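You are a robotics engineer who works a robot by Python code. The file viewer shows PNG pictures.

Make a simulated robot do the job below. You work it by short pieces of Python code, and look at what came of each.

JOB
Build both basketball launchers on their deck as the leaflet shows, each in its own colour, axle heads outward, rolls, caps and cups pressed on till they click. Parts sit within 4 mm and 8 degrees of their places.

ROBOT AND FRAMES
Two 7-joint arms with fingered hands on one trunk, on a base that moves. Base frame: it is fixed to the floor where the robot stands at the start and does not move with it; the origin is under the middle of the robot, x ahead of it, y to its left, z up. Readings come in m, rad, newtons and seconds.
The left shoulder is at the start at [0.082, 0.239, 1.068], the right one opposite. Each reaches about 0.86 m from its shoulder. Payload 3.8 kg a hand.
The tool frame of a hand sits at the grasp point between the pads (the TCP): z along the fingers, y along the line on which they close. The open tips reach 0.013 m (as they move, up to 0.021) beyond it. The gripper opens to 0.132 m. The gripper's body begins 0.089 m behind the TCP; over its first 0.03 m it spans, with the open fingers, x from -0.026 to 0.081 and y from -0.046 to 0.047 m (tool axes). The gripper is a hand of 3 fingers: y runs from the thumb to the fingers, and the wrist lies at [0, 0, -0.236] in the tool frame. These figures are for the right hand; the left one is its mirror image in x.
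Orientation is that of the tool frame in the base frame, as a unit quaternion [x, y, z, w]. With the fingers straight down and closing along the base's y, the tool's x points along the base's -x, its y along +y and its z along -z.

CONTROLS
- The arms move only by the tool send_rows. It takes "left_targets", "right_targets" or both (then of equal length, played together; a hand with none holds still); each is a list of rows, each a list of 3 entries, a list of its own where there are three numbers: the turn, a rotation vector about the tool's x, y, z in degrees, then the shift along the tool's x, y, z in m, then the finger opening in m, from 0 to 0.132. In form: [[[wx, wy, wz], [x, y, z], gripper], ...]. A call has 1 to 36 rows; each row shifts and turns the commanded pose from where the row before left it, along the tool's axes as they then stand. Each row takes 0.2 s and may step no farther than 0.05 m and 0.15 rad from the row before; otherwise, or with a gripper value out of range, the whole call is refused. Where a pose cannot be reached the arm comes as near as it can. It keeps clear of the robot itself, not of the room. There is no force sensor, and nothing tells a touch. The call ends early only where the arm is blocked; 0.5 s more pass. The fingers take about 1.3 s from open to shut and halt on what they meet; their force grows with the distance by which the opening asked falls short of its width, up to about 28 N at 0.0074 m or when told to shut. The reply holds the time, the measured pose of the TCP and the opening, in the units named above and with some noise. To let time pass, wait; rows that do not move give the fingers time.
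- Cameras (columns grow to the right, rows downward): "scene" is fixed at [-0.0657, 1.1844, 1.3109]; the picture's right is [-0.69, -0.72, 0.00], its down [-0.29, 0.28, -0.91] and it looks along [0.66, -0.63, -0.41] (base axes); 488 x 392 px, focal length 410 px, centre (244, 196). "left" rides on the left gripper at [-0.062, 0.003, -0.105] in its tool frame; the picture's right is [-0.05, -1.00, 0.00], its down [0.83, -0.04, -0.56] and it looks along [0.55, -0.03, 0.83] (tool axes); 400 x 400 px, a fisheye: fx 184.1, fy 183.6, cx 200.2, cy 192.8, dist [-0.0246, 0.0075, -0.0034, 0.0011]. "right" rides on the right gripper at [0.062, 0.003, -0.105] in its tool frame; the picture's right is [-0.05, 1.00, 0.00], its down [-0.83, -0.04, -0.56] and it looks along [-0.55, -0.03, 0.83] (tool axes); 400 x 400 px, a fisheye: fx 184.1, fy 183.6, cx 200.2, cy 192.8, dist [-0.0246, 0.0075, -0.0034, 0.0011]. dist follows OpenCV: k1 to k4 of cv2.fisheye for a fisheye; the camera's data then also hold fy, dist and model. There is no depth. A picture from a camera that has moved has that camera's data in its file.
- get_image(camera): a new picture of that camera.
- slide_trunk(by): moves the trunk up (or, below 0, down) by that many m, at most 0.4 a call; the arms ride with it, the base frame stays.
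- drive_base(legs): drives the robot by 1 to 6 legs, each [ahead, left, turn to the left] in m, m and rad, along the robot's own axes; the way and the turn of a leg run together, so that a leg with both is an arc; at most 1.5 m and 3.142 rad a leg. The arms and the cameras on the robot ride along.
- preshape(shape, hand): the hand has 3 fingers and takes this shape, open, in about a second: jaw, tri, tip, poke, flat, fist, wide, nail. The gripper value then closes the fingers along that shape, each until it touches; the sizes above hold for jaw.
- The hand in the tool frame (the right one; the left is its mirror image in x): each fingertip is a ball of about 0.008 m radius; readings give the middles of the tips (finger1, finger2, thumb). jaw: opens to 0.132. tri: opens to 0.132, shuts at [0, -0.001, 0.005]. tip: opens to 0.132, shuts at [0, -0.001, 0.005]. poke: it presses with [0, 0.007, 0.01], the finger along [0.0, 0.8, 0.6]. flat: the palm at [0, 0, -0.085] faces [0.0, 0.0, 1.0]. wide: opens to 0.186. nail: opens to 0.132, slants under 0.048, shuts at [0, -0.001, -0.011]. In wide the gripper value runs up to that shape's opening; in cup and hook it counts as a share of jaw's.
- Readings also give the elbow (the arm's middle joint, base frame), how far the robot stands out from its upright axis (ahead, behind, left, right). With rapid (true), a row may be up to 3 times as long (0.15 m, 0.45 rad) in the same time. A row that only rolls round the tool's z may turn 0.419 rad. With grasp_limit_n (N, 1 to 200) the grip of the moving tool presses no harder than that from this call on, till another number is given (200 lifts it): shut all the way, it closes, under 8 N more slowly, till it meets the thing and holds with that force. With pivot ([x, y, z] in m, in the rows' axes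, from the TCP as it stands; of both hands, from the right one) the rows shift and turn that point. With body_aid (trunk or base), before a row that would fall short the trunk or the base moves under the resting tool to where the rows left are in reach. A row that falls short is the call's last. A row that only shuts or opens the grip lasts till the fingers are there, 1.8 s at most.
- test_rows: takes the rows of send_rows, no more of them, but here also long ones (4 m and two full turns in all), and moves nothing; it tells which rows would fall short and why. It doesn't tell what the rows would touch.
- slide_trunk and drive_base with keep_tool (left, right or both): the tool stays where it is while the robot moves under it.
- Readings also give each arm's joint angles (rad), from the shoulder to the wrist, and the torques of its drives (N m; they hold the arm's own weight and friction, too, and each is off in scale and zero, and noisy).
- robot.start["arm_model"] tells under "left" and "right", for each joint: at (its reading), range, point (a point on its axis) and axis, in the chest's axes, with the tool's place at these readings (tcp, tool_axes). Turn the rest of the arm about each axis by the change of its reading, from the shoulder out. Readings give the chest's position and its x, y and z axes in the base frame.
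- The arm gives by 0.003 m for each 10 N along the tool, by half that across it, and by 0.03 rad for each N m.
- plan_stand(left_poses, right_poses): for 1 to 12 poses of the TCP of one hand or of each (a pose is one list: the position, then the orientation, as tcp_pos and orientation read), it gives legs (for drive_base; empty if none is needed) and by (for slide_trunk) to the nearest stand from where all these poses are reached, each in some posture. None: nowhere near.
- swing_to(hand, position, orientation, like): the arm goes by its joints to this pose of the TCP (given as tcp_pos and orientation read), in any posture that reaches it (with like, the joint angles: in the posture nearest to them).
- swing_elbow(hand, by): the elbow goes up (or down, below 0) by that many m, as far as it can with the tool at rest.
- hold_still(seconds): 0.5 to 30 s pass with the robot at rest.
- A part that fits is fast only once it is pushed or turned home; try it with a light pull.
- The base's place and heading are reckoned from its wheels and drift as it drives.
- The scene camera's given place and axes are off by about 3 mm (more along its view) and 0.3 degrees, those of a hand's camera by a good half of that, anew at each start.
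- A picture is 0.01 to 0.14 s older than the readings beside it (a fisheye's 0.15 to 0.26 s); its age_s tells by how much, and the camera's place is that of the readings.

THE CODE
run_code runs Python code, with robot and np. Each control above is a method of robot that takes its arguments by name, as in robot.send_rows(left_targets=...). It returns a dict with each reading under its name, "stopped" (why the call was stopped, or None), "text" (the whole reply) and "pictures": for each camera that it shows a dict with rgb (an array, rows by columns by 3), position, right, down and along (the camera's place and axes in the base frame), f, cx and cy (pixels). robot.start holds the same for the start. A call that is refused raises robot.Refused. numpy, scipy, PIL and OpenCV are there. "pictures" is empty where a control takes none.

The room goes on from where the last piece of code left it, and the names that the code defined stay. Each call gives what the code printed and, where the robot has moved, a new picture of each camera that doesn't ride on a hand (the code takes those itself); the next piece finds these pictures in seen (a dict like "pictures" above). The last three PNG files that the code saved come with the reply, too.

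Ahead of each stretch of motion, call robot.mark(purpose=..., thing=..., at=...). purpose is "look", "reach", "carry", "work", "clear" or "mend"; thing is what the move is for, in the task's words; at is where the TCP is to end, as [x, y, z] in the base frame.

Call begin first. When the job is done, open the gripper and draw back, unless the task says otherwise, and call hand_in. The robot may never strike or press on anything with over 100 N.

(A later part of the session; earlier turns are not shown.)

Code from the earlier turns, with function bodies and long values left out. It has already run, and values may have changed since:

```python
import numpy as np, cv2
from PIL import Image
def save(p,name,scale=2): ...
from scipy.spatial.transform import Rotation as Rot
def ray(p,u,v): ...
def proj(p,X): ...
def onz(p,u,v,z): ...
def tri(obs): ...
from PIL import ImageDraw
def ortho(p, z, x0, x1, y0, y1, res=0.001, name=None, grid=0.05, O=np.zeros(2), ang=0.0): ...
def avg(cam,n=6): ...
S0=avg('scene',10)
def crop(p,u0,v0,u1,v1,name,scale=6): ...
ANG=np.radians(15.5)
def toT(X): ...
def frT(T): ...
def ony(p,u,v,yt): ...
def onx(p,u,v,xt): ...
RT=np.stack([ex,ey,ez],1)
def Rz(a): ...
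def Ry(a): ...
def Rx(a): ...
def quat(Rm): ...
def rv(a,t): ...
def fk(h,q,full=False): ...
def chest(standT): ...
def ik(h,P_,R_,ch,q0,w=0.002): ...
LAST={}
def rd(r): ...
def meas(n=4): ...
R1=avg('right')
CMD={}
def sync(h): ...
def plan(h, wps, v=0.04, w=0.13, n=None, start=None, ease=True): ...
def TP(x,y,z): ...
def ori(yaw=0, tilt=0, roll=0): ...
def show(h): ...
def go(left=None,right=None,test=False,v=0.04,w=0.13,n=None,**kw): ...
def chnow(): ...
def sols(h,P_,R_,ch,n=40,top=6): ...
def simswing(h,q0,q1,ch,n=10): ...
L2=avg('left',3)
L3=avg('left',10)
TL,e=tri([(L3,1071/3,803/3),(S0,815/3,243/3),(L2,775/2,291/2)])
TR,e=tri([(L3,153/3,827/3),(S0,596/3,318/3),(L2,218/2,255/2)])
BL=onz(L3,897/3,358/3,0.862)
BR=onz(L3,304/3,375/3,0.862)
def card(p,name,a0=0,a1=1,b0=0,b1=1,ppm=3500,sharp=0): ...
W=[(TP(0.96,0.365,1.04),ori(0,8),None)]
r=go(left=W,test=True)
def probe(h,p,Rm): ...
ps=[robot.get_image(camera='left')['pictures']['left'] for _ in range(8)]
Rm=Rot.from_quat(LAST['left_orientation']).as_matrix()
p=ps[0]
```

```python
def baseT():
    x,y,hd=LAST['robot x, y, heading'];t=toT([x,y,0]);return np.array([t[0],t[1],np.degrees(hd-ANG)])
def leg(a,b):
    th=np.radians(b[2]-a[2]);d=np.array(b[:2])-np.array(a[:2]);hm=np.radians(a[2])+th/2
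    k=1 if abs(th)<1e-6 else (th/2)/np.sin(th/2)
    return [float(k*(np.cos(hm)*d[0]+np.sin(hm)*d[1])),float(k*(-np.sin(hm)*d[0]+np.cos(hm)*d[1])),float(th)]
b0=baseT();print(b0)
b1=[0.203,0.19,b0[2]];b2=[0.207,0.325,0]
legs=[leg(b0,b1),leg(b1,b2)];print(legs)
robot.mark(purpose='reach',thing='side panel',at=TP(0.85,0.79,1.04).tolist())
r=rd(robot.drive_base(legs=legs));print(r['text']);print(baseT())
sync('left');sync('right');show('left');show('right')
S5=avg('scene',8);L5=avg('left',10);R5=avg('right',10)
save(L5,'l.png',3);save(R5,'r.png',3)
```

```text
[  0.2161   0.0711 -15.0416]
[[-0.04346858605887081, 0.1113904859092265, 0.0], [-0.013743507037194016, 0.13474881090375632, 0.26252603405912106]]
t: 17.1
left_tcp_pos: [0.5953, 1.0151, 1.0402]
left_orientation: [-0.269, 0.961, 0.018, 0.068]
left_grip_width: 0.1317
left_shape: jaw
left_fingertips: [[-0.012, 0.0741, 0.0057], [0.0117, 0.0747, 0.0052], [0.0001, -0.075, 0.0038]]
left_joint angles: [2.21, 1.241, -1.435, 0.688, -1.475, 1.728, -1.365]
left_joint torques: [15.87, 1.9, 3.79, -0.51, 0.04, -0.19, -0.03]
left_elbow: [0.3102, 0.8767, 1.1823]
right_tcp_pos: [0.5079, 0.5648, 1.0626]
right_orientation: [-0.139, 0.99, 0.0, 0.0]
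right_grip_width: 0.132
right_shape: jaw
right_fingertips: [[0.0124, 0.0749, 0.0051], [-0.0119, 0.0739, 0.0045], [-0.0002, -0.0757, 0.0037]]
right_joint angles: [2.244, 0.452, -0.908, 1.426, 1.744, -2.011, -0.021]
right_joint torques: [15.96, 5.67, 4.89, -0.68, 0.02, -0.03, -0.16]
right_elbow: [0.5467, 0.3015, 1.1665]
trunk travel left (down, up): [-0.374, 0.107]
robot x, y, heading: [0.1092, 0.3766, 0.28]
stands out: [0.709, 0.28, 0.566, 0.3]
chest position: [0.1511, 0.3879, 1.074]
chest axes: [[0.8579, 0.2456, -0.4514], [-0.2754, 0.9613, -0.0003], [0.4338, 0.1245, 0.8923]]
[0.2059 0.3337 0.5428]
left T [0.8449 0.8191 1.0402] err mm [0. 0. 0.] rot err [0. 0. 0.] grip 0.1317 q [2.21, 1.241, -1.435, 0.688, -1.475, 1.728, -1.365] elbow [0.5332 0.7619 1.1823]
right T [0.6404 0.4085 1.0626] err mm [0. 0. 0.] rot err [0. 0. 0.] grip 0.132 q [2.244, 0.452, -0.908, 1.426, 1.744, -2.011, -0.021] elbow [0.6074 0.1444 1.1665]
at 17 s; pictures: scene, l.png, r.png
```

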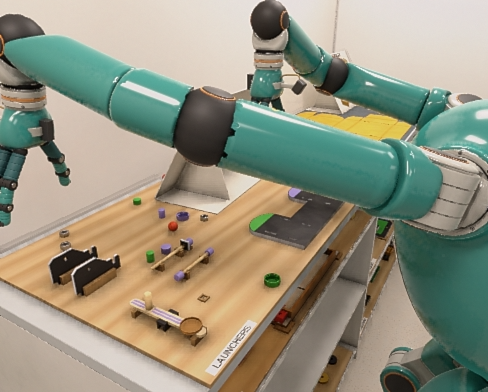

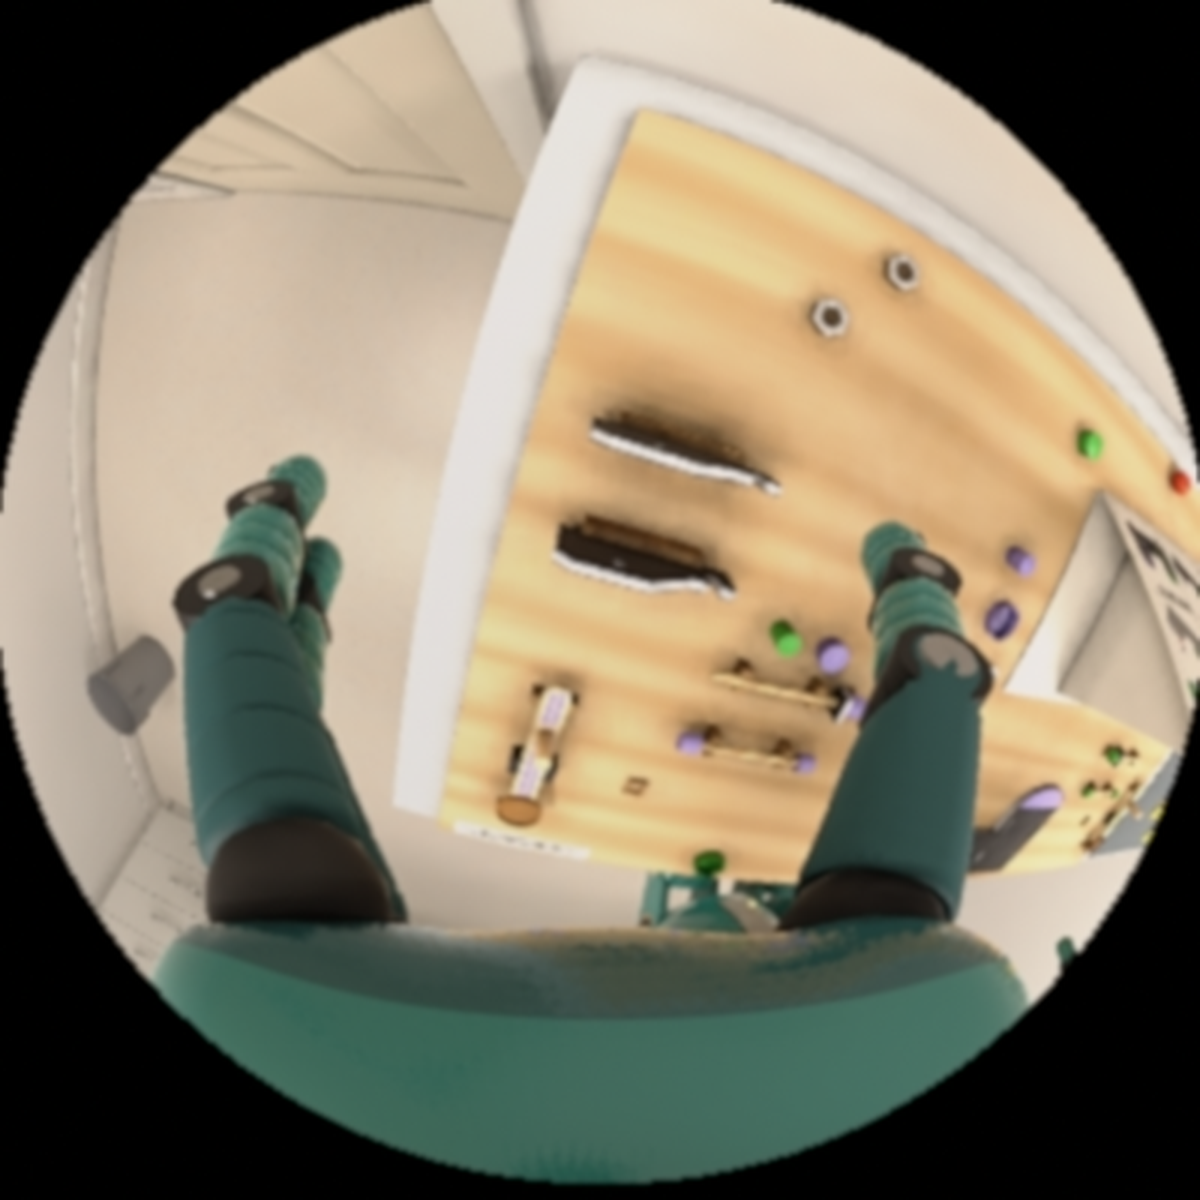

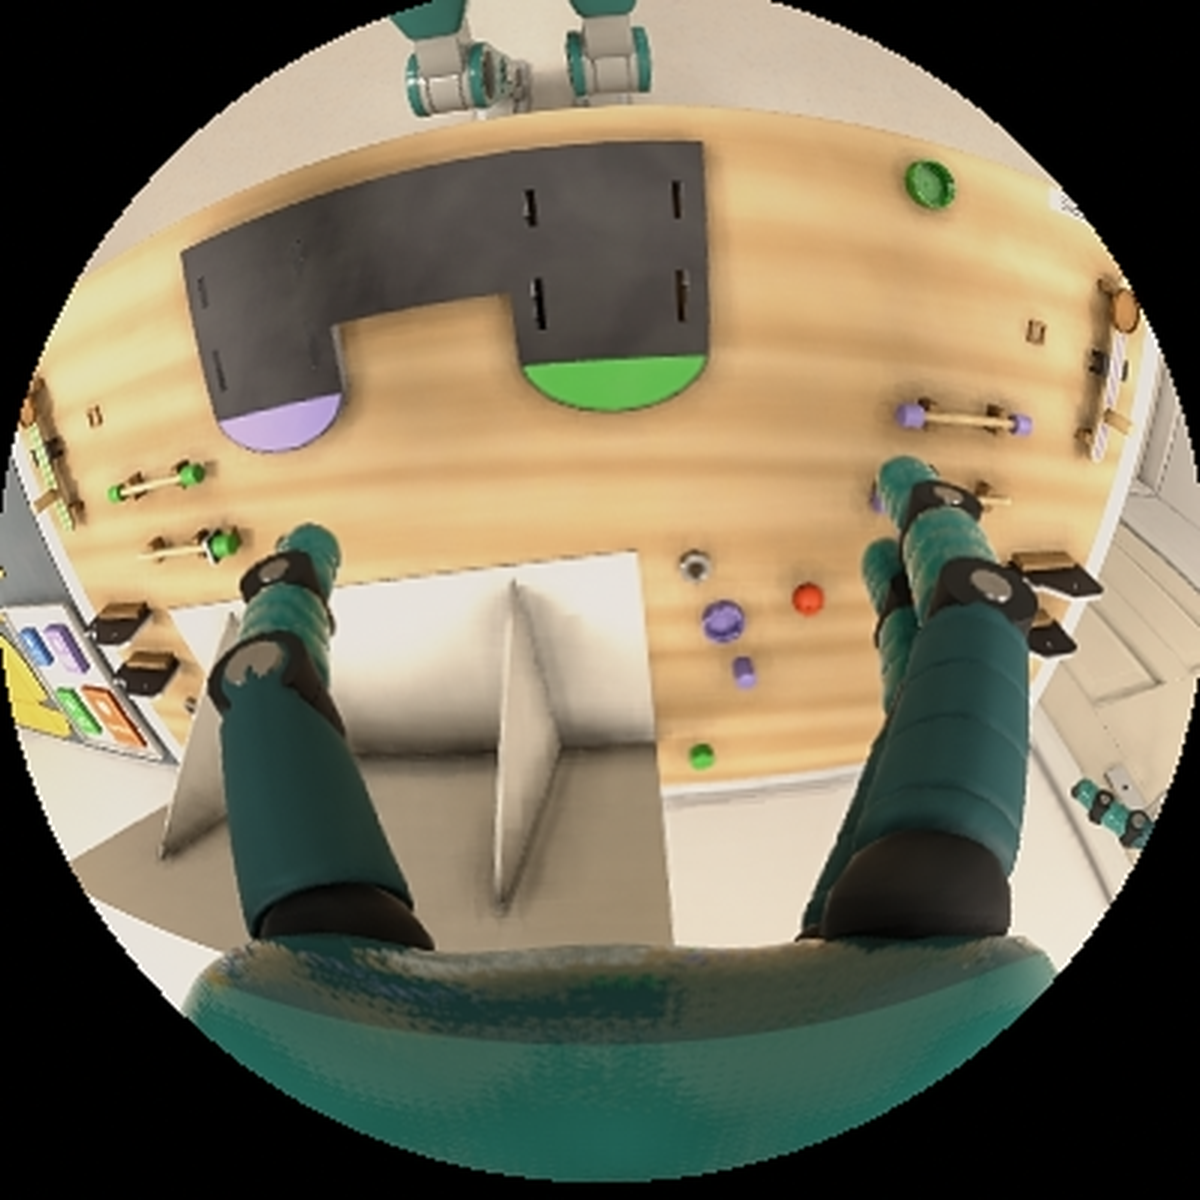

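```python
def rect(p,plane,c,a0,a1,b0,b1,res=0.0002,name=None,grid=0.01,sharp=0,flip=False,ov=None):
    # plane 'z': horizontal axis y (left=+), vertical x ; 'x': horizontal y (left=+), vertical z ; 'y': horizontal x (right=+), vertical z
    A=np.arange(a1,a0,-res) if plane!='y' else np.arange(a0,a1,res)
    B=np.arange(b1,b0,-res)
    BB,AA=np.meshgrid(B,A,indexing='ij');C=np.full_like(AA,c)
    T_={'z':(BB,AA,C),'x':(C,AA,BB),'y':(AA,C,BB)}[plane]
    W_=np.stack(T_,-1)@RT.T
    uv=proj(p,W_).astype(np.float32)
    src=p['rgb'].astype(np.float32)
    if sharp: src=src+sharp*(src-cv2.GaussianBlur(src,(0,0),1.0))
    img=np.clip(cv2.remap(src,uv[...,0],uv[...,1],cv2.INTER_CUBIC),0,255)
    img=(255*(img/255)**GAM).astype(np.uint8)
    im=Image.fromarray(img);d=ImageDraw.Draw(im,'RGBA')
    ca=(lambda a:(a1-a)/res) if plane!='y' else (lambda a:(a-a0)/res)
    if grid:
        for g in np.arange(np.ceil(b0/grid)*grid,b1,grid):
            r_=(b1-g)/res;d.line([(0,r_),(im.width,r_)],fill=(0,120,255,70));d.text((2,r_),f'{g*1000:.0f}',fill=(0,0,255,255))
        for g in np.arange(np.ceil(a0/grid)*grid,a1,grid):
            d.line([(ca(g),0),(ca(g),im.height)],fill=(0,120,255,70));d.text((ca(g)+2,2),f'{g*1000:.0f}',fill=(0,0,255,255))
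    for pl in ov or []:
        d.line([(ca(a),(b1-b)/res) for a,b in pl],fill=(255,0,0,200))
    if name: im.save(name)
    return im
GAM=0.7
rect(R5,'z',0.868,0.12,0.47,0.50,0.70,res=0.00025,name='a.png')
rect(S0,'x',0.80,0.66,0.83,0.84,0.95,res=0.00015,name='b.png')
rect(R1,'x',0.80,-0.15,0.02,0.84,0.95,res=0.00015,name='c.png')
```

```text
at 17 s; pictures: a.png, b.png, c.png
```

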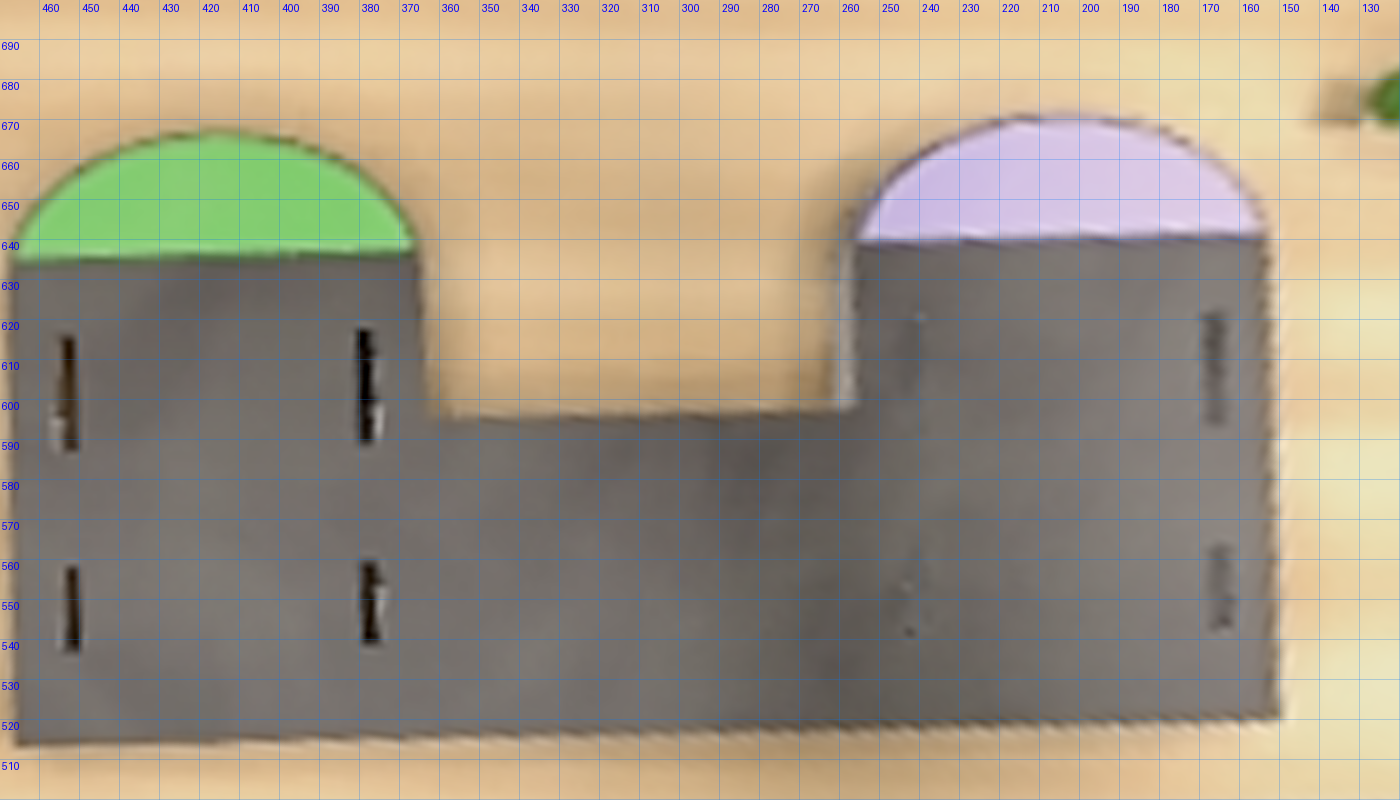

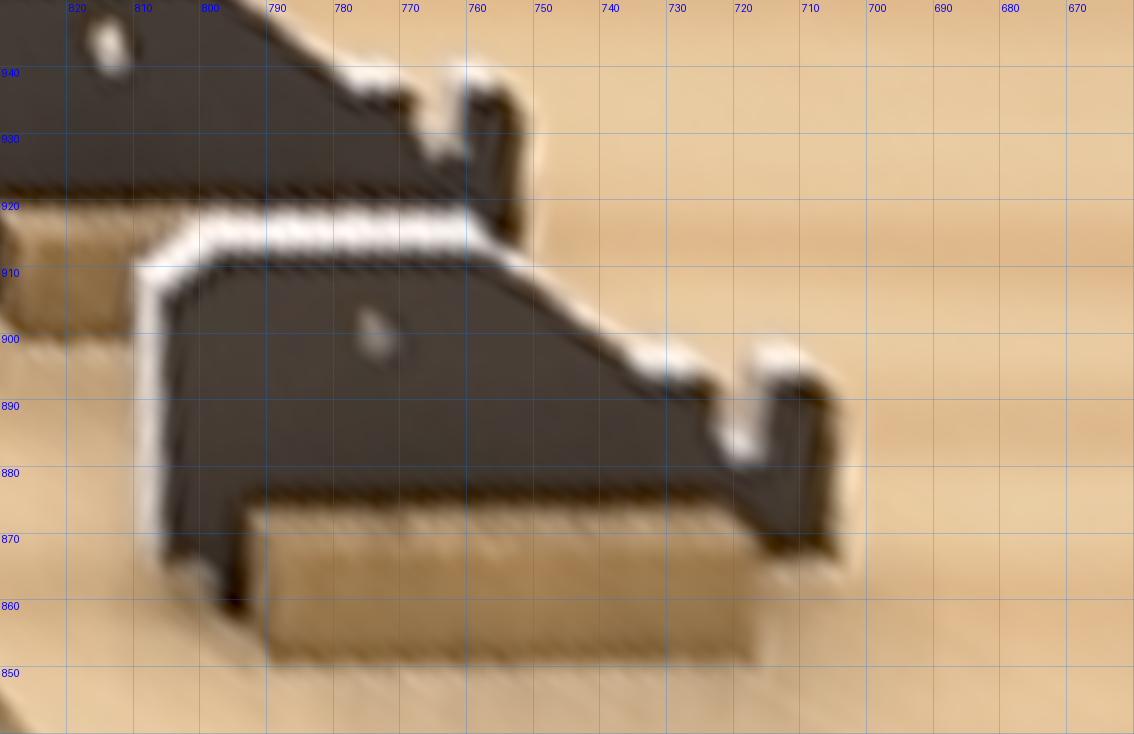

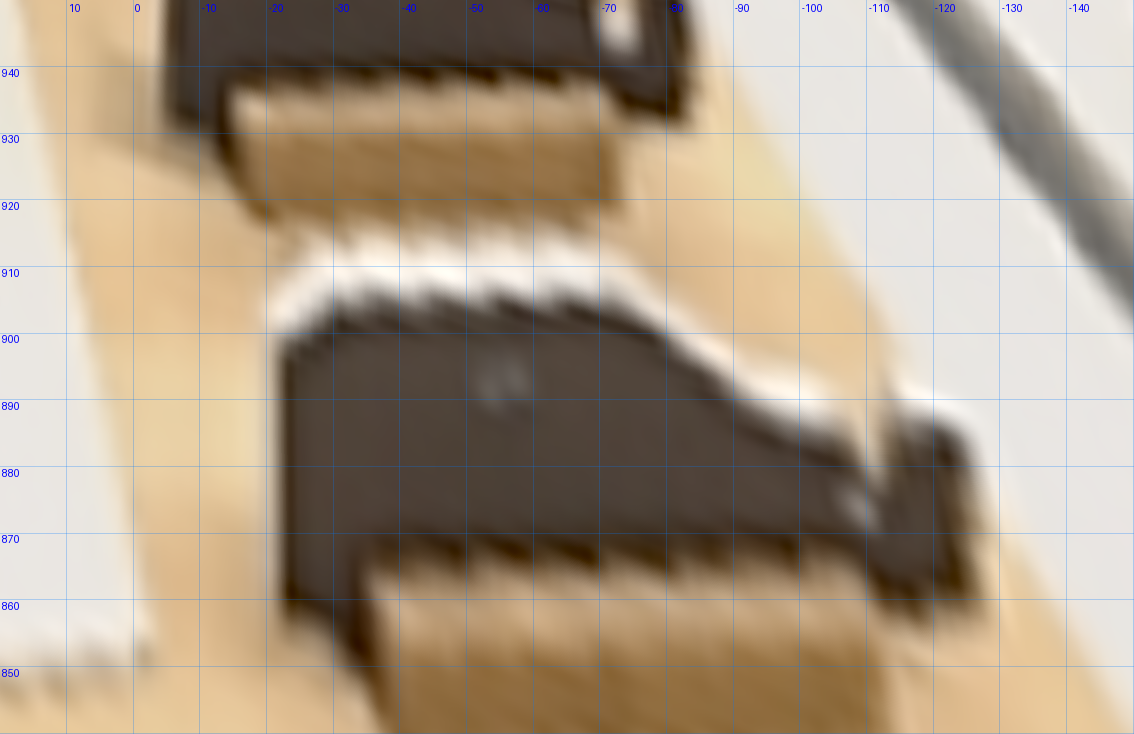

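```python
ch=chnow()
qL=np.array([2.2,1.2,-1.45,1.0,-1.45,1.6,0]);qR=np.array([2.2,0.8,-1.4,1.2,1.7,-1.6,0])
def chk(h,t,R_,q=None):
    q=np.array(q if q is not None else (qL if h=='left' else qR),float)
    best=None
    for q7 in(-2,0,2):
        q[6]=q7;s=ik(h,TP(*t),R_,chnow(),q,w=0.001)
        if best is None or s[1]+s[2]*0.003<best[1]+best[2]*0.003-1e-4: best=s
    print(h,t,np.round(best[0],2),'err %.4f %.2f'%best[1:3],np.round(best[3],2))
for y in(90,-90):
    chk('left',(0.79,0.775,0.96),ori(y));chk('left',(0.85,0.775,0.94),ori(y))
    chk('left',(0.575,0.377,0.92),ori(y+90));chk('left',(0.575,0.452,0.92),ori(y+90))
for y in(90,-90):
    chk('right',(0.80,-0.05,0.96),ori(y));chk('right',(0.86,-0.05,0.94),ori(y))
    chk('right',(0.575,0.165,0.92),ori(y+90));chk('right',(0.575,0.24,0.92),ori(y+90))
print(toT(tri([(L5,558/3,552/3),(R5,1101/3,592/3)])[0]))
rect(L5,'z',0.915,0.66,0.88,0.76,0.90,res=0.0002,name='a.png');
```

```text
left (0.79, 0.775, 0.96) [ 2.16  1.42 -1.61  1.17 -1.28  1.62  0.2 ] err 0.0000 0.00 [0.49 0.81 1.17]
left (0.85, 0.775, 0.94) [ 2.09  1.16 -1.56  0.73 -1.32  1.64  0.01] err 0.0000 0.00 [0.55 0.75 1.15]
left (0.575, 0.377, 0.92) [ 2.14  0.9  -1.27  2.15 -1.33  1.55 -2.99] err 0.0000 0.00 [0.59 0.68 1.16]
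left (0.575, 0.452, 0.92) [ 2.67  1.14 -1.97  2.28 -1.14  1.12  3.  ] err 0.0000 0.01 [0.51 0.72 1.27]
left (0.79, 0.775, 0.96) [ 2.06  1.42 -1.44  1.17 -1.35  1.67 -2.93] err 0.0000 0.00 [0.5  0.81 1.16]
left (0.85, 0.775, 0.94) [ 2.39  1.05 -2.47  0.72 -0.63  1.42  3.  ] err 0.0000 0.01 [0.56 0.72 1.2 ]
left (0.575, 0.377, 0.92) [ 2.39  0.94 -1.57  2.15 -1.23  1.32  0.08] err 0.0000 0.00 [0.57 0.67 1.22]
left (0.575, 0.452, 0.92) [ 2.33  1.19 -1.55  2.29 -1.25  1.37 -0.04] err 0.0000 0.00 [0.54 0.74 1.21]
right (0.8, -0.05, 0.96) [ 2.05  1.37 -1.39  1.26  1.78 -1.68 -2.77] err 0.0000 0.00 [ 0.51 -0.13  1.16]
right (0.86, -0.05, 0.94) [ 2.04  1.14 -1.4   0.85  1.73 -1.67 -2.96] err 0.0000 0.00 [ 0.56 -0.08  1.14]
right (0.575, 0.165, 0.92) [ 2.34  1.39 -1.62  2.35  1.89 -1.37  2.98] err 0.0000 0.01 [ 0.5  -0.12  1.21]
right (0.575, 0.24, 0.92) [ 1.81  0.97 -0.91  2.25  1.74 -1.82 -3.  ] err 0.0000 0.01 [ 0.59 -0.05  1.08]
right (0.8, -0.05, 0.96) [ 2.18  1.38 -1.59  1.26  1.86 -1.61  0.35] err 0.0000 0.00 [ 0.51 -0.13  1.18]
right (0.86, -0.05, 0.94) [ 2.1   1.14 -1.55  0.85  1.82 -1.63  0.17] err 0.0000 0.00 [ 0.56 -0.07  1.15]
right (0.575, 0.165, 0.92) [ 2.25  1.39 -1.5   2.35  1.88 -1.42 -0.14] err 0.0000 0.00 [ 0.51 -0.12  1.19]
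right (0.575, 0.24, 0.92) [ 2.32  1.12 -1.53  2.26  1.89 -1.37  0.03] err 0.0000 0.00 [ 0.56 -0.05  1.21]
[0.7846 0.8202 0.9098]
at 17 s; pictures: a.png
```

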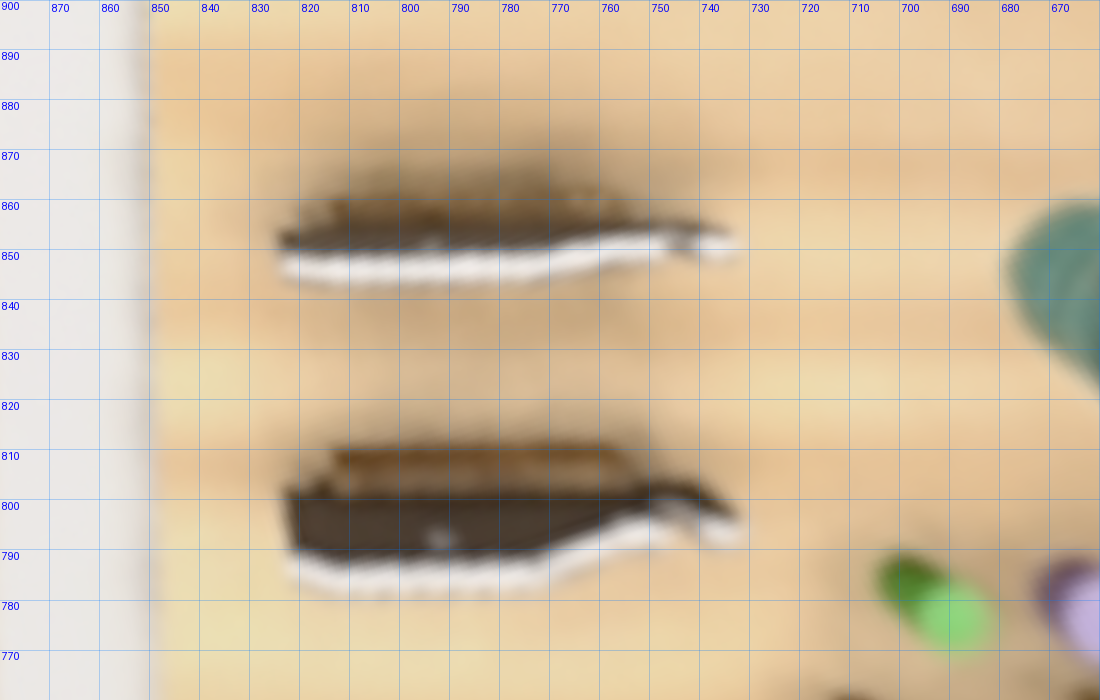

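```python
qR=np.array([2.2,1.2,-1.45,1.0,-1.35,1.6,0])
for y in(90,):
    chk('right',(0.80,-0.05,0.96),ori(y));chk('right',(0.86,-0.05,0.94),ori(y))
    chk('right',(0.575,0.377,0.92),ori(y+90));chk('right',(0.575,0.452,0.92),ori(y+90))
    chk('left',(0.575,0.24,0.92),ori(y+90));chk('left',(0.575,0.165,0.92),ori(y+90))
q0=np.array(LAST['right_joint angles'])
for t in [(0.74,-0.04,1.0),(0.62,-0.02,1.02)]:
    q1,e,a,el=ik('right',TP(*t),ori(90),chnow(),qR);print(q1)
    simswing('right',q0,q1,chnow(),10)
print(toT(tri([(L5,1101/3,493/3),(R5,655/3,742/3)])[0]))
```

```text
right (0.8, -0.05, 0.96) [ 2.22  1.37 -1.66  1.26 -1.25  1.59  0.34] err 0.0000 0.00 [ 0.51 -0.12  1.18]
right (0.86, -0.05, 0.94) [ 2.14  1.14 -1.64  0.85 -1.26  1.6   0.17] err 0.0000 0.00 [ 0.56 -0.07  1.16]
right (0.575, 0.377, 0.92) [ 2.47  0.68 -1.61  1.95 -1.17  1.27  0.13] err 0.0000 0.01 [0.59 0.09 1.23]
right (0.575, 0.452, 0.92) [ 2.51  0.45 -1.61  1.71 -1.11  1.27  0.11] err 0.0000 0.00 [0.58 0.16 1.23]
left (0.575, 0.24, 0.92) [ 2.23  0.48 -1.3   1.78 -1.36  1.56 -2.93] err 0.0000 0.00 [0.61 0.54 1.15]
left (0.575, 0.165, 0.92) [ 2.28  0.25 -1.31  1.49 -1.37  1.57 -2.98] err 0.0000 0.00 [0.59 0.46 1.15]
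[ 2.2127  1.536  -1.4898  1.5323 -1.2703  1.7133  0.4983]
0.0 tcp [0.641 0.409 1.063] z [ 0. -0. -1.] wrist [0.64 0.41 1.3 ] elb [0.61 0.14 1.17]
0.1 tcp [0.751 0.44  1.085] z [ 0.36  0.27 -0.89] wrist [0.67 0.38 1.3 ] elb [0.61 0.11 1.17]
0.2 tcp [0.853 0.438 1.153] z [ 0.69  0.42 -0.59] wrist [0.69 0.34 1.29] elb [0.61 0.07 1.18]
0.3 tcp [0.911 0.417 1.243] z [ 0.84  0.5  -0.2 ] wrist [0.71 0.3  1.29] elb [0.6  0.04 1.18]
0.4 tcp [0.916 0.397 1.318] z [0.79 0.6  0.14] wrist [0.73 0.25 1.28] elb [0.59 0.01 1.19]
0.5 tcp [0.885 0.386 1.346] z [0.6  0.75 0.28] wrist [0.74 0.21 1.28] elb [ 0.58 -0.02  1.19]
0.6 tcp [0.847 0.374 1.313] z [0.4  0.9  0.17] wrist [0.75 0.16 1.27] elb [ 0.56 -0.05  1.19]
0.7 tcp [0.821 0.336 1.23 ] z [ 0.27  0.95 -0.15] wrist [0.76 0.11 1.27] elb [ 0.54 -0.08  1.19]
0.8 tcp [0.807 0.251 1.126] z [ 0.21  0.8  -0.56] wrist [0.76 0.06 1.26] elb [ 0.52 -0.11  1.19]
0.9 tcp [0.787 0.118 1.04 ] z [ 0.15  0.45 -0.88] wrist [0.75 0.01 1.25] elb [ 0.5  -0.13  1.19]
1.0 tcp [ 0.74 -0.04  1.  ] z [-0.  0. -1.] wrist [ 0.74 -0.04  1.24] elb [ 0.47 -0.16  1.19]
[ 2.2792  1.8128 -1.4083  2.005  -1.1552  1.7697  0.7347]
0.0 tcp [0.641 0.409 1.063] z [ 0. -0. -1.] wrist [0.64 0.41 1.3 ] elb [0.61 0.14 1.17]
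0.1 tcp [0.744 0.436 1.095] z [ 0.37  0.29 -0.88] wrist [0.66 0.37 1.3 ] elb [0.61 0.1  1.18]
0.2 tcp [0.831 0.435 1.173] z [ 0.68  0.47 -0.56] wrist [0.67 0.32 1.31] elb [0.6  0.06 1.19]
0.3 tcp [0.868 0.417 1.271] z [ 0.8   0.58 -0.15] wrist [0.68 0.28 1.31] elb [0.59 0.02 1.19]
0.4 tcp [0.848 0.398 1.349] z [0.7  0.69 0.19] wrist [0.68 0.24 1.3 ] elb [ 0.58 -0.02  1.2 ]
0.5 tcp [0.792 0.387 1.374] z [0.46 0.83 0.31] wrist [0.68 0.19 1.3 ] elb [ 0.55 -0.06  1.2 ]
0.6 tcp [0.732 0.372 1.336] z [0.22 0.96 0.17] wrist [0.68 0.15 1.3 ] elb [ 0.53 -0.09  1.2 ]
0.7 tcp [0.691 0.333 1.248] z [ 0.09  0.98 -0.17] wrist [0.67 0.1  1.29] elb [ 0.5  -0.13  1.2 ]
0.8 tcp [0.671 0.251 1.144] z [ 0.05  0.82 -0.58] wrist [0.66 0.06 1.28] elb [ 0.46 -0.15  1.2 ]
0.9 tcp [0.655 0.126 1.06 ] z [ 0.06  0.46 -0.89] wrist [0.64 0.02 1.27] elb [ 0.43 -0.18  1.19]
1.0 tcp [ 0.62 -0.02  1.02] z [-0.  0. -1.] wrist [ 0.62 -0.02  1.26] elb [ 0.39 -0.19  1.19]
[0.9522 0.443  0.8648]
at 17 s; pictures: none, as the robot has not moved
```

```python
def chk1(h,t,R_,q):
    s=ik(h,TP(*t),R_,chnow(),np.array(q,float),w=0.001);print(h,t,np.round(s[0],2),'err %.4f %.2f'%s[1:3],np.round(s[3],2));return s[0]
for a in(0,10,15,20):
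    print(a)
    chk1('left',(0.79,0.78,0.90),ori(-88.8,0,a),[2.0,1.3,-1.4,1.1,-1.4,1.6,-2.8]);chk1('left',(0.85,0.78,0.90),ori(-88.8,0,a),[2.0,1.2,-1.4,0.8,-1.4,1.6,-2.8])
    chk1('left',(0.575,0.377,0.90),ori(1.2,-a),[2.3,0.9,-1.5,2.1,-1.3,1.4,0])
q0=chk1('right',(0.60,-0.10,1.05),ori(-45),[2.2,1.5,-1.4,2.0,1.8,-1.8,0])
q1=chk1('right',(0.76,-0.045,1.0),ori(90),qR)
simswing('right',q0,q1,chnow(),10)
WL=[(TP(0.79,0.79,0.975),ori(-88.8,0,15),0.04)];WR=[(TP(0.60,-0.10,1.05),ori(-45),0.04)]
go(left=WL,right=WR,test=True);
```

```text
0
left (0.79, 0.78, 0.9) [ 1.92  1.42 -1.41  1.22 -1.37  1.56 -2.9 ] err 0.0000 0.00 [0.49 0.82 1.13]
left (0.85, 0.78, 0.9) [ 1.85  1.19 -1.19  0.87 -1.56  1.65 -3.  ] err 0.0047 1.97 [0.54 0.77 1.11]
left (0.575, 0.377, 0.9) [ 2.28  0.92 -1.51  2.17 -1.31  1.36  0.14] err 0.0000 0.00 [0.58 0.67 1.19]
10
left (0.79, 0.78, 0.9) [ 1.96  1.4  -1.46  1.32 -1.52  1.58 -2.78] err 0.0000 0.00 [0.5  0.81 1.14]
left (0.85, 0.78, 0.9) [ 1.99  1.17 -1.48  0.9  -1.53  1.59 -2.96] err 0.0000 0.00 [0.55 0.76 1.13]
left (0.575, 0.377, 0.9) [ 2.23  0.91 -1.49  2.03 -1.15  1.4  -0.01] err 0.0000 0.00 [0.59 0.67 1.18]
15
left (0.79, 0.78, 0.9) [ 1.98  1.38 -1.49  1.35 -1.59  1.61 -2.72] err 0.0000 0.00 [0.5  0.81 1.14]
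left (0.85, 0.78, 0.9) [ 2.01  1.16 -1.52  0.96 -1.6   1.6  -2.9 ] err 0.0000 0.00 [0.55 0.76 1.13]
left (0.575, 0.377, 0.9) [ 2.2   0.9  -1.48  1.96 -1.08  1.44 -0.08] err 0.0000 0.00 [0.59 0.67 1.17]
20
left (0.79, 0.78, 0.9) [ 1.99  1.36 -1.51  1.39 -1.66  1.64 -2.67] err 0.0000 0.00 [0.51 0.8  1.14]
left (0.85, 0.78, 0.9) [ 2.02  1.15 -1.55  1.   -1.66  1.61 -2.84] err 0.0000 0.00 [0.56 0.75 1.13]
left (0.575, 0.377, 0.9) [ 2.17  0.88 -1.47  1.89 -1.02  1.48 -0.13] err 0.0000 0.00 [0.59 0.67 1.16]
right (0.6, -0.1, 1.05) [ 2.27  1.96 -1.35  1.88  1.96 -1.9  -0.3 ] err 0.0000 0.00 [ 0.34 -0.21  1.18]
right (0.76, -0.045, 1.0) [ 2.21  1.48 -1.5   1.43 -1.28  1.72  0.44] err 0.0000 0.00 [ 0.48 -0.15  1.18]
0.0 tcp [ 0.6  -0.1   1.05] z [ 0. -0. -1.] wrist [ 0.6  -0.1   1.29] elb [ 0.34 -0.21  1.18]
0.1 tcp [ 0.719 -0.125  1.072] z [ 0.43 -0.12 -0.9 ] wrist [ 0.62 -0.1   1.28] elb [ 0.36 -0.2   1.18]
0.2 tcp [ 0.816 -0.142  1.137] z [ 0.77 -0.2  -0.61] wrist [ 0.63 -0.09  1.28] elb [ 0.37 -0.2   1.18]
0.3 tcp [ 0.878 -0.129  1.223] z [ 0.96 -0.16 -0.23] wrist [ 0.65 -0.09  1.28] elb [ 0.39 -0.19  1.18]
0.4 tcp [ 0.903 -0.076  1.295] z [0.99 0.04 0.1 ] wrist [ 0.67 -0.09  1.27] elb [ 0.4  -0.19  1.19]
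0.5 tcp [0.898 0.003 1.325] z [0.91 0.35 0.24] wrist [ 0.68 -0.08  1.27] elb [ 0.42 -0.18  1.19]
0.6 tcp [0.876 0.08  1.296] z [0.74 0.65 0.14] wrist [ 0.7  -0.07  1.26] elb [ 0.43 -0.18  1.19]
0.7 tcp [0.848 0.124 1.217] z [ 0.56  0.81 -0.17] wrist [ 0.72 -0.07  1.26] elb [ 0.44 -0.17  1.19]
0.8 tcp [0.82  0.114 1.118] z [ 0.38  0.74 -0.56] wrist [ 0.73 -0.06  1.25] elb [ 0.46 -0.16  1.19]
0.9 tcp [0.792 0.05  1.036] z [ 0.2   0.44 -0.88] wrist [ 0.75 -0.05  1.24] elb [ 0.47 -0.15  1.19]
1.0 tcp [ 0.76  -0.045  1.   ] z [ 0.  0. -1.] wrist [ 0.76 -0.04  1.24] elb [ 0.48 -0.15  1.18]
16 rows: every row is in reach
left fingertips at the last pose, as now bent (base frame): [[0.625, 0.983, 0.967], [0.618, 1.005, 0.973], [0.479, 0.951, 0.971]]
right fingertips at the last pose, as now bent (base frame): [[0.632, 0.135, 1.045], [0.652, 0.123, 1.045], [0.569, -0.001, 1.046]]
at 17 s; pictures: scene
```

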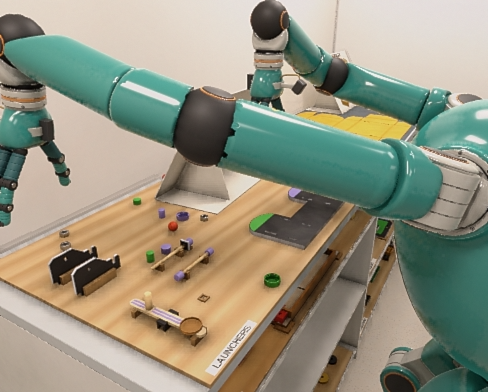

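```python
robot.mark(purpose='reach',thing='side panels',at=WL[-1][0].tolist())
go(left=WL,right=WR)
L6=avg('left',12);R6=avg('right',12);save(L6,'l.png',3);save(R6,'r.png',3)
print(LAST['left_fingertips'],LAST['right_fingertips'])
for h,p in(('left',L6),('right',R6)):
    Rm=Rot.from_quat(LAST[h+'_orientation']).as_matrix()
    print(Rm.T@(p['position']-np.array(LAST[h+'_tcp_pos'])),Rm.T@p['right'],Rm.T@p['down'],Rm.T@p['along'],CMD[h][1].T@(p['position']-CMD[h][0]))
```

```text
left T [0.7917 0.789  0.9734] err mm [ 1.7 -1.  -1.6] rot err [-0.25  0.13 -0.12] grip 0.0369 q [2.103, 1.384, -1.452, 1.264, -1.58, 1.759, -2.817] elbow [0.5051 0.8017 1.164 ]
right T [ 0.601  -0.0977  1.0484] err mm [ 1.   2.3 -1.6] rot err [-0.12 -0.2   0.07] grip 0.0389 q [2.004, 1.96, -1.091, 1.878, 1.983, -1.895, -0.293] elbow [ 0.3422 -0.2068  1.1781]
[[-0.0122, 0.0262, 0.0042], [0.0115, 0.026, 0.0039], [0.0004, -0.0218, 0.0017]] [[0.0117, 0.0256, 0.004], [-0.0123, 0.0269, 0.0033], [0.0002, -0.0244, 0.0023]]
[-0.0612  0.0029 -0.1039] [-0.0501 -0.9987  0.0002] [ 0.831  -0.0418 -0.5548] [ 0.5541 -0.0276  0.832 ] [-0.0622  0.0046 -0.1029]
[ 0.0614  0.0022 -0.1059] [-0.054   0.9985  0.    ] [-0.8307 -0.045  -0.555 ] [-0.5542 -0.03    0.8319] [ 0.0628  0.0044 -0.1041]
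at 21 s; pictures: scene, l.png, r.png
```

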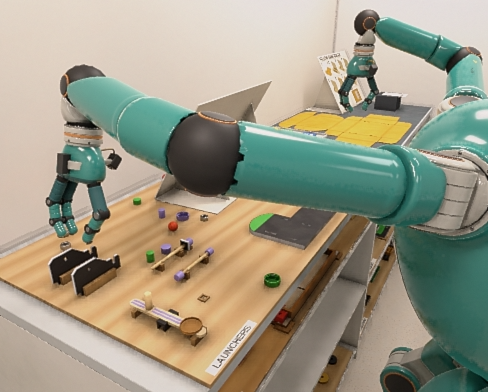

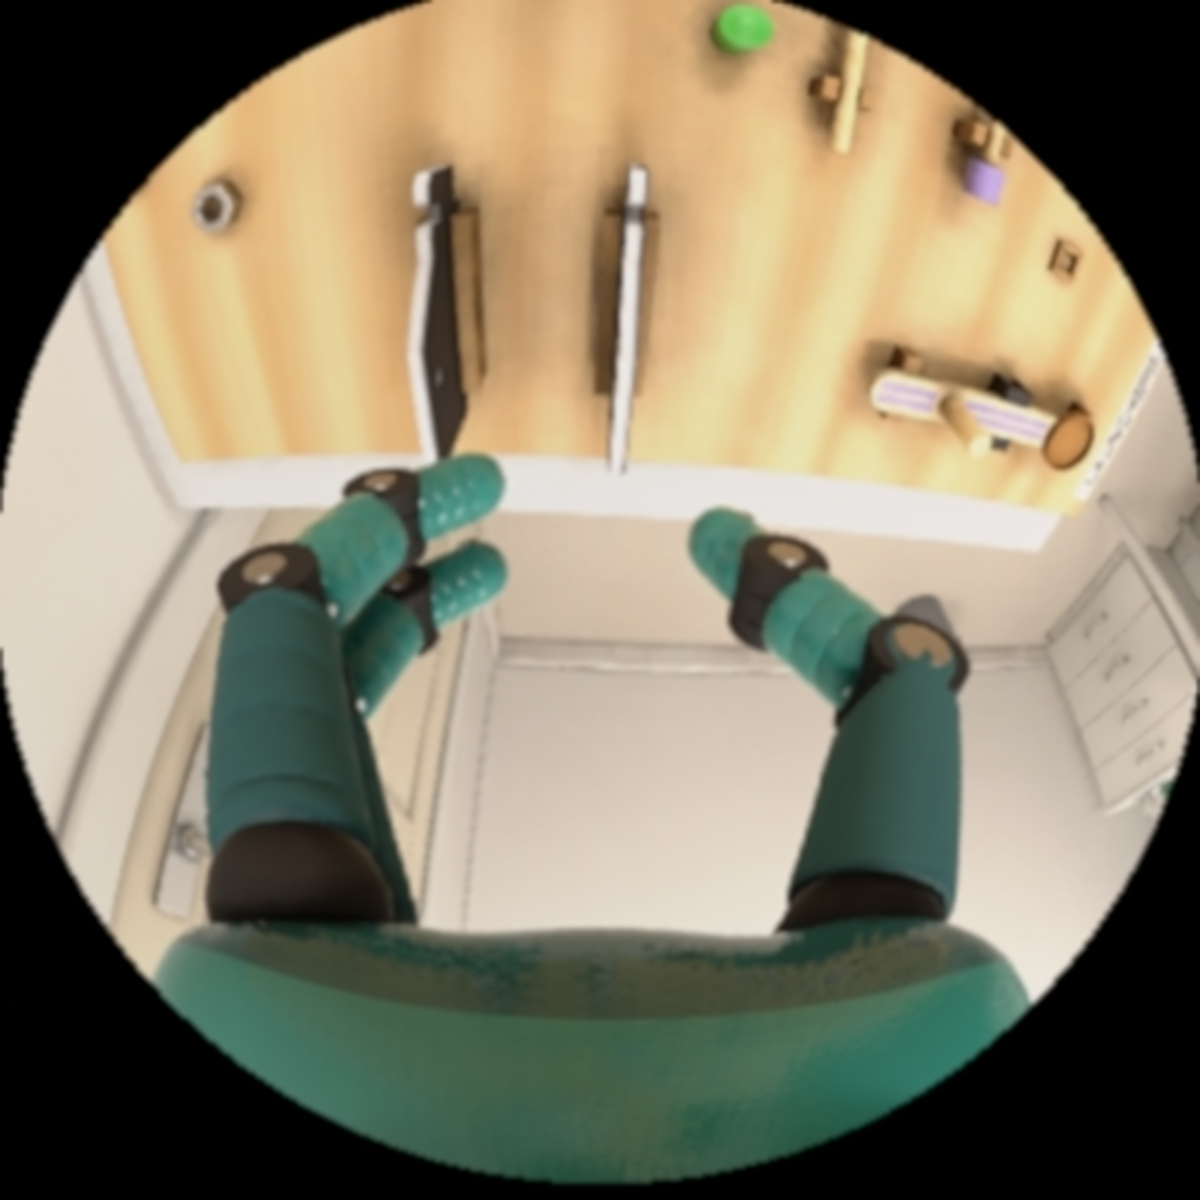

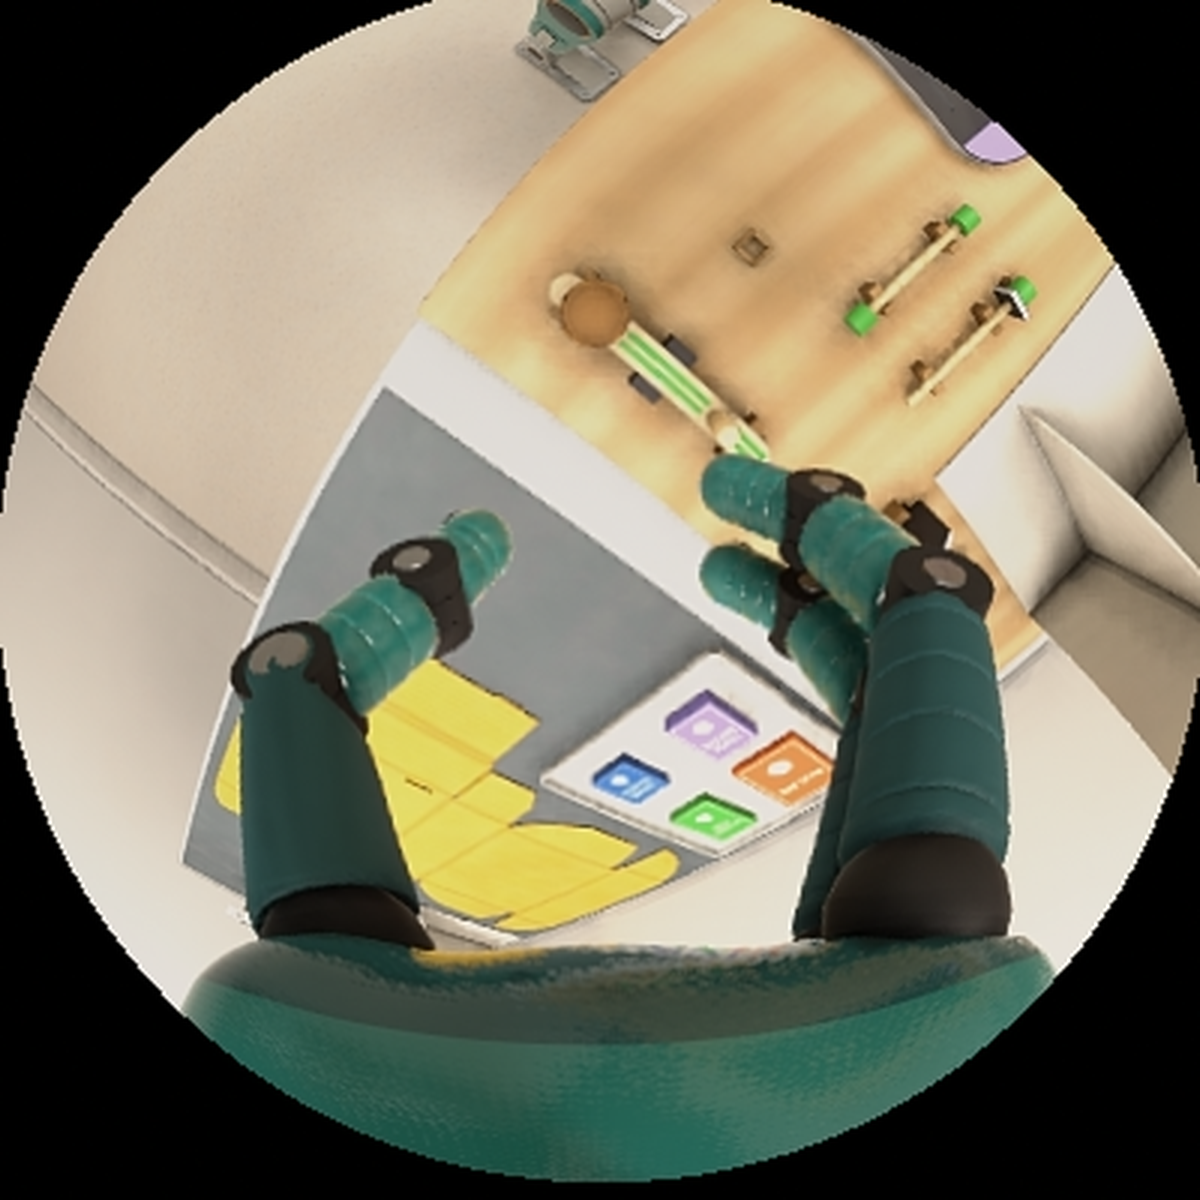

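```python
q0=np.array(LAST['right_joint angles'])
t=(0.66,-0.11,1.02)
q1=chk1('right',t,ori(91.2),qR)
simswing('right',q0,q1,chnow(),10)
robot.mark(purpose='reach',thing='side panel',at=TP(*t).tolist())
try:
    r=rd(robot.swing_to(hand='right',position=TP(*t).tolist(),orientation=quat(ori(91.2)),like=q1.tolist()))
    CMD['right']=[TP(*t),ori(91.2),0.04];show('right');print(r['stopped'],r['t'])
except robot.Refused as e: print('refused',e)
```

```text
right (0.66, -0.11, 1.02) [ 2.22  1.83 -1.45  1.71 -1.25  1.8   0.38] err 0.0000 0.00 [ 0.38 -0.2   1.18]
0.0 tcp [ 0.6   -0.098  1.049] z [ 0. -0. -1.] wrist [ 0.6  -0.1   1.29] elb [ 0.34 -0.21  1.18]
0.1 tcp [ 0.711 -0.127  1.072] z [ 0.44 -0.11 -0.89] wrist [ 0.61 -0.1   1.28] elb [ 0.35 -0.21  1.18]
0.2 tcp [ 0.798 -0.148  1.141] z [ 0.79 -0.2  -0.59] wrist [ 0.61 -0.1   1.28] elb [ 0.35 -0.2   1.18]
0.3 tcp [ 0.848 -0.139  1.231] z [ 0.97 -0.15 -0.19] wrist [ 0.62 -0.1   1.28] elb [ 0.35 -0.2   1.18]
0.4 tcp [ 0.859 -0.092  1.306] z [0.99 0.05 0.14] wrist [ 0.62 -0.1   1.27] elb [ 0.36 -0.2   1.18]
0.5 tcp [ 0.841 -0.019  1.336] z [0.89 0.37 0.28] wrist [ 0.63 -0.11  1.27] elb [ 0.36 -0.2   1.18]
0.6 tcp [0.808 0.051 1.306] z [0.72 0.67 0.16] wrist [ 0.64 -0.11  1.27] elb [ 0.37 -0.2   1.18]
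0.7 tcp [0.773 0.086 1.227] z [ 0.55  0.82 -0.16] wrist [ 0.64 -0.11  1.26] elb [ 0.37 -0.2   1.18]
0.8 tcp [0.739 0.065 1.13 ] z [ 0.38  0.74 -0.56] wrist [ 0.65 -0.11  1.26] elb [ 0.38 -0.2   1.18]
0.9 tcp [ 0.703 -0.008  1.051] z [ 0.21  0.43 -0.88] wrist [ 0.65 -0.11  1.26] elb [ 0.38 -0.2   1.18]
1.0 tcp [ 0.66 -0.11  1.02] z [-0.  0. -1.] wrist [ 0.66 -0.11  1.26] elb [ 0.38 -0.2   1.18]
right T [ 0.6604 -0.1099  1.0206] err mm [0.4 0.1 0.6] rot err [ 0.07 -0.09 -0.03] grip 0.0405 q [2.004, 1.824, -1.213, 1.707, -1.258, 1.813, 0.389] elbow [ 0.3891 -0.1987  1.1769]
None 27.9
at 28 s; pictures: scene
```

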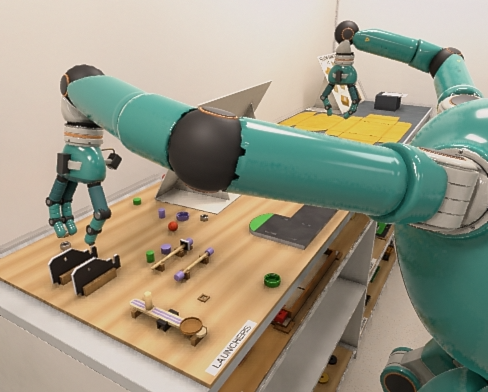

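```python
R7=avg('right',12);save(R7,'r.png',3)
rect(R7,'z',0.86,-0.14,0.16,0.52,0.80,res=0.0003,name='a.png')
rect(R6,'z',0.872,-0.14,0.16,0.52,0.80,res=0.0003,name='b.png');
```

```text
at 28 s; pictures: r.png, a.png, b.png
```

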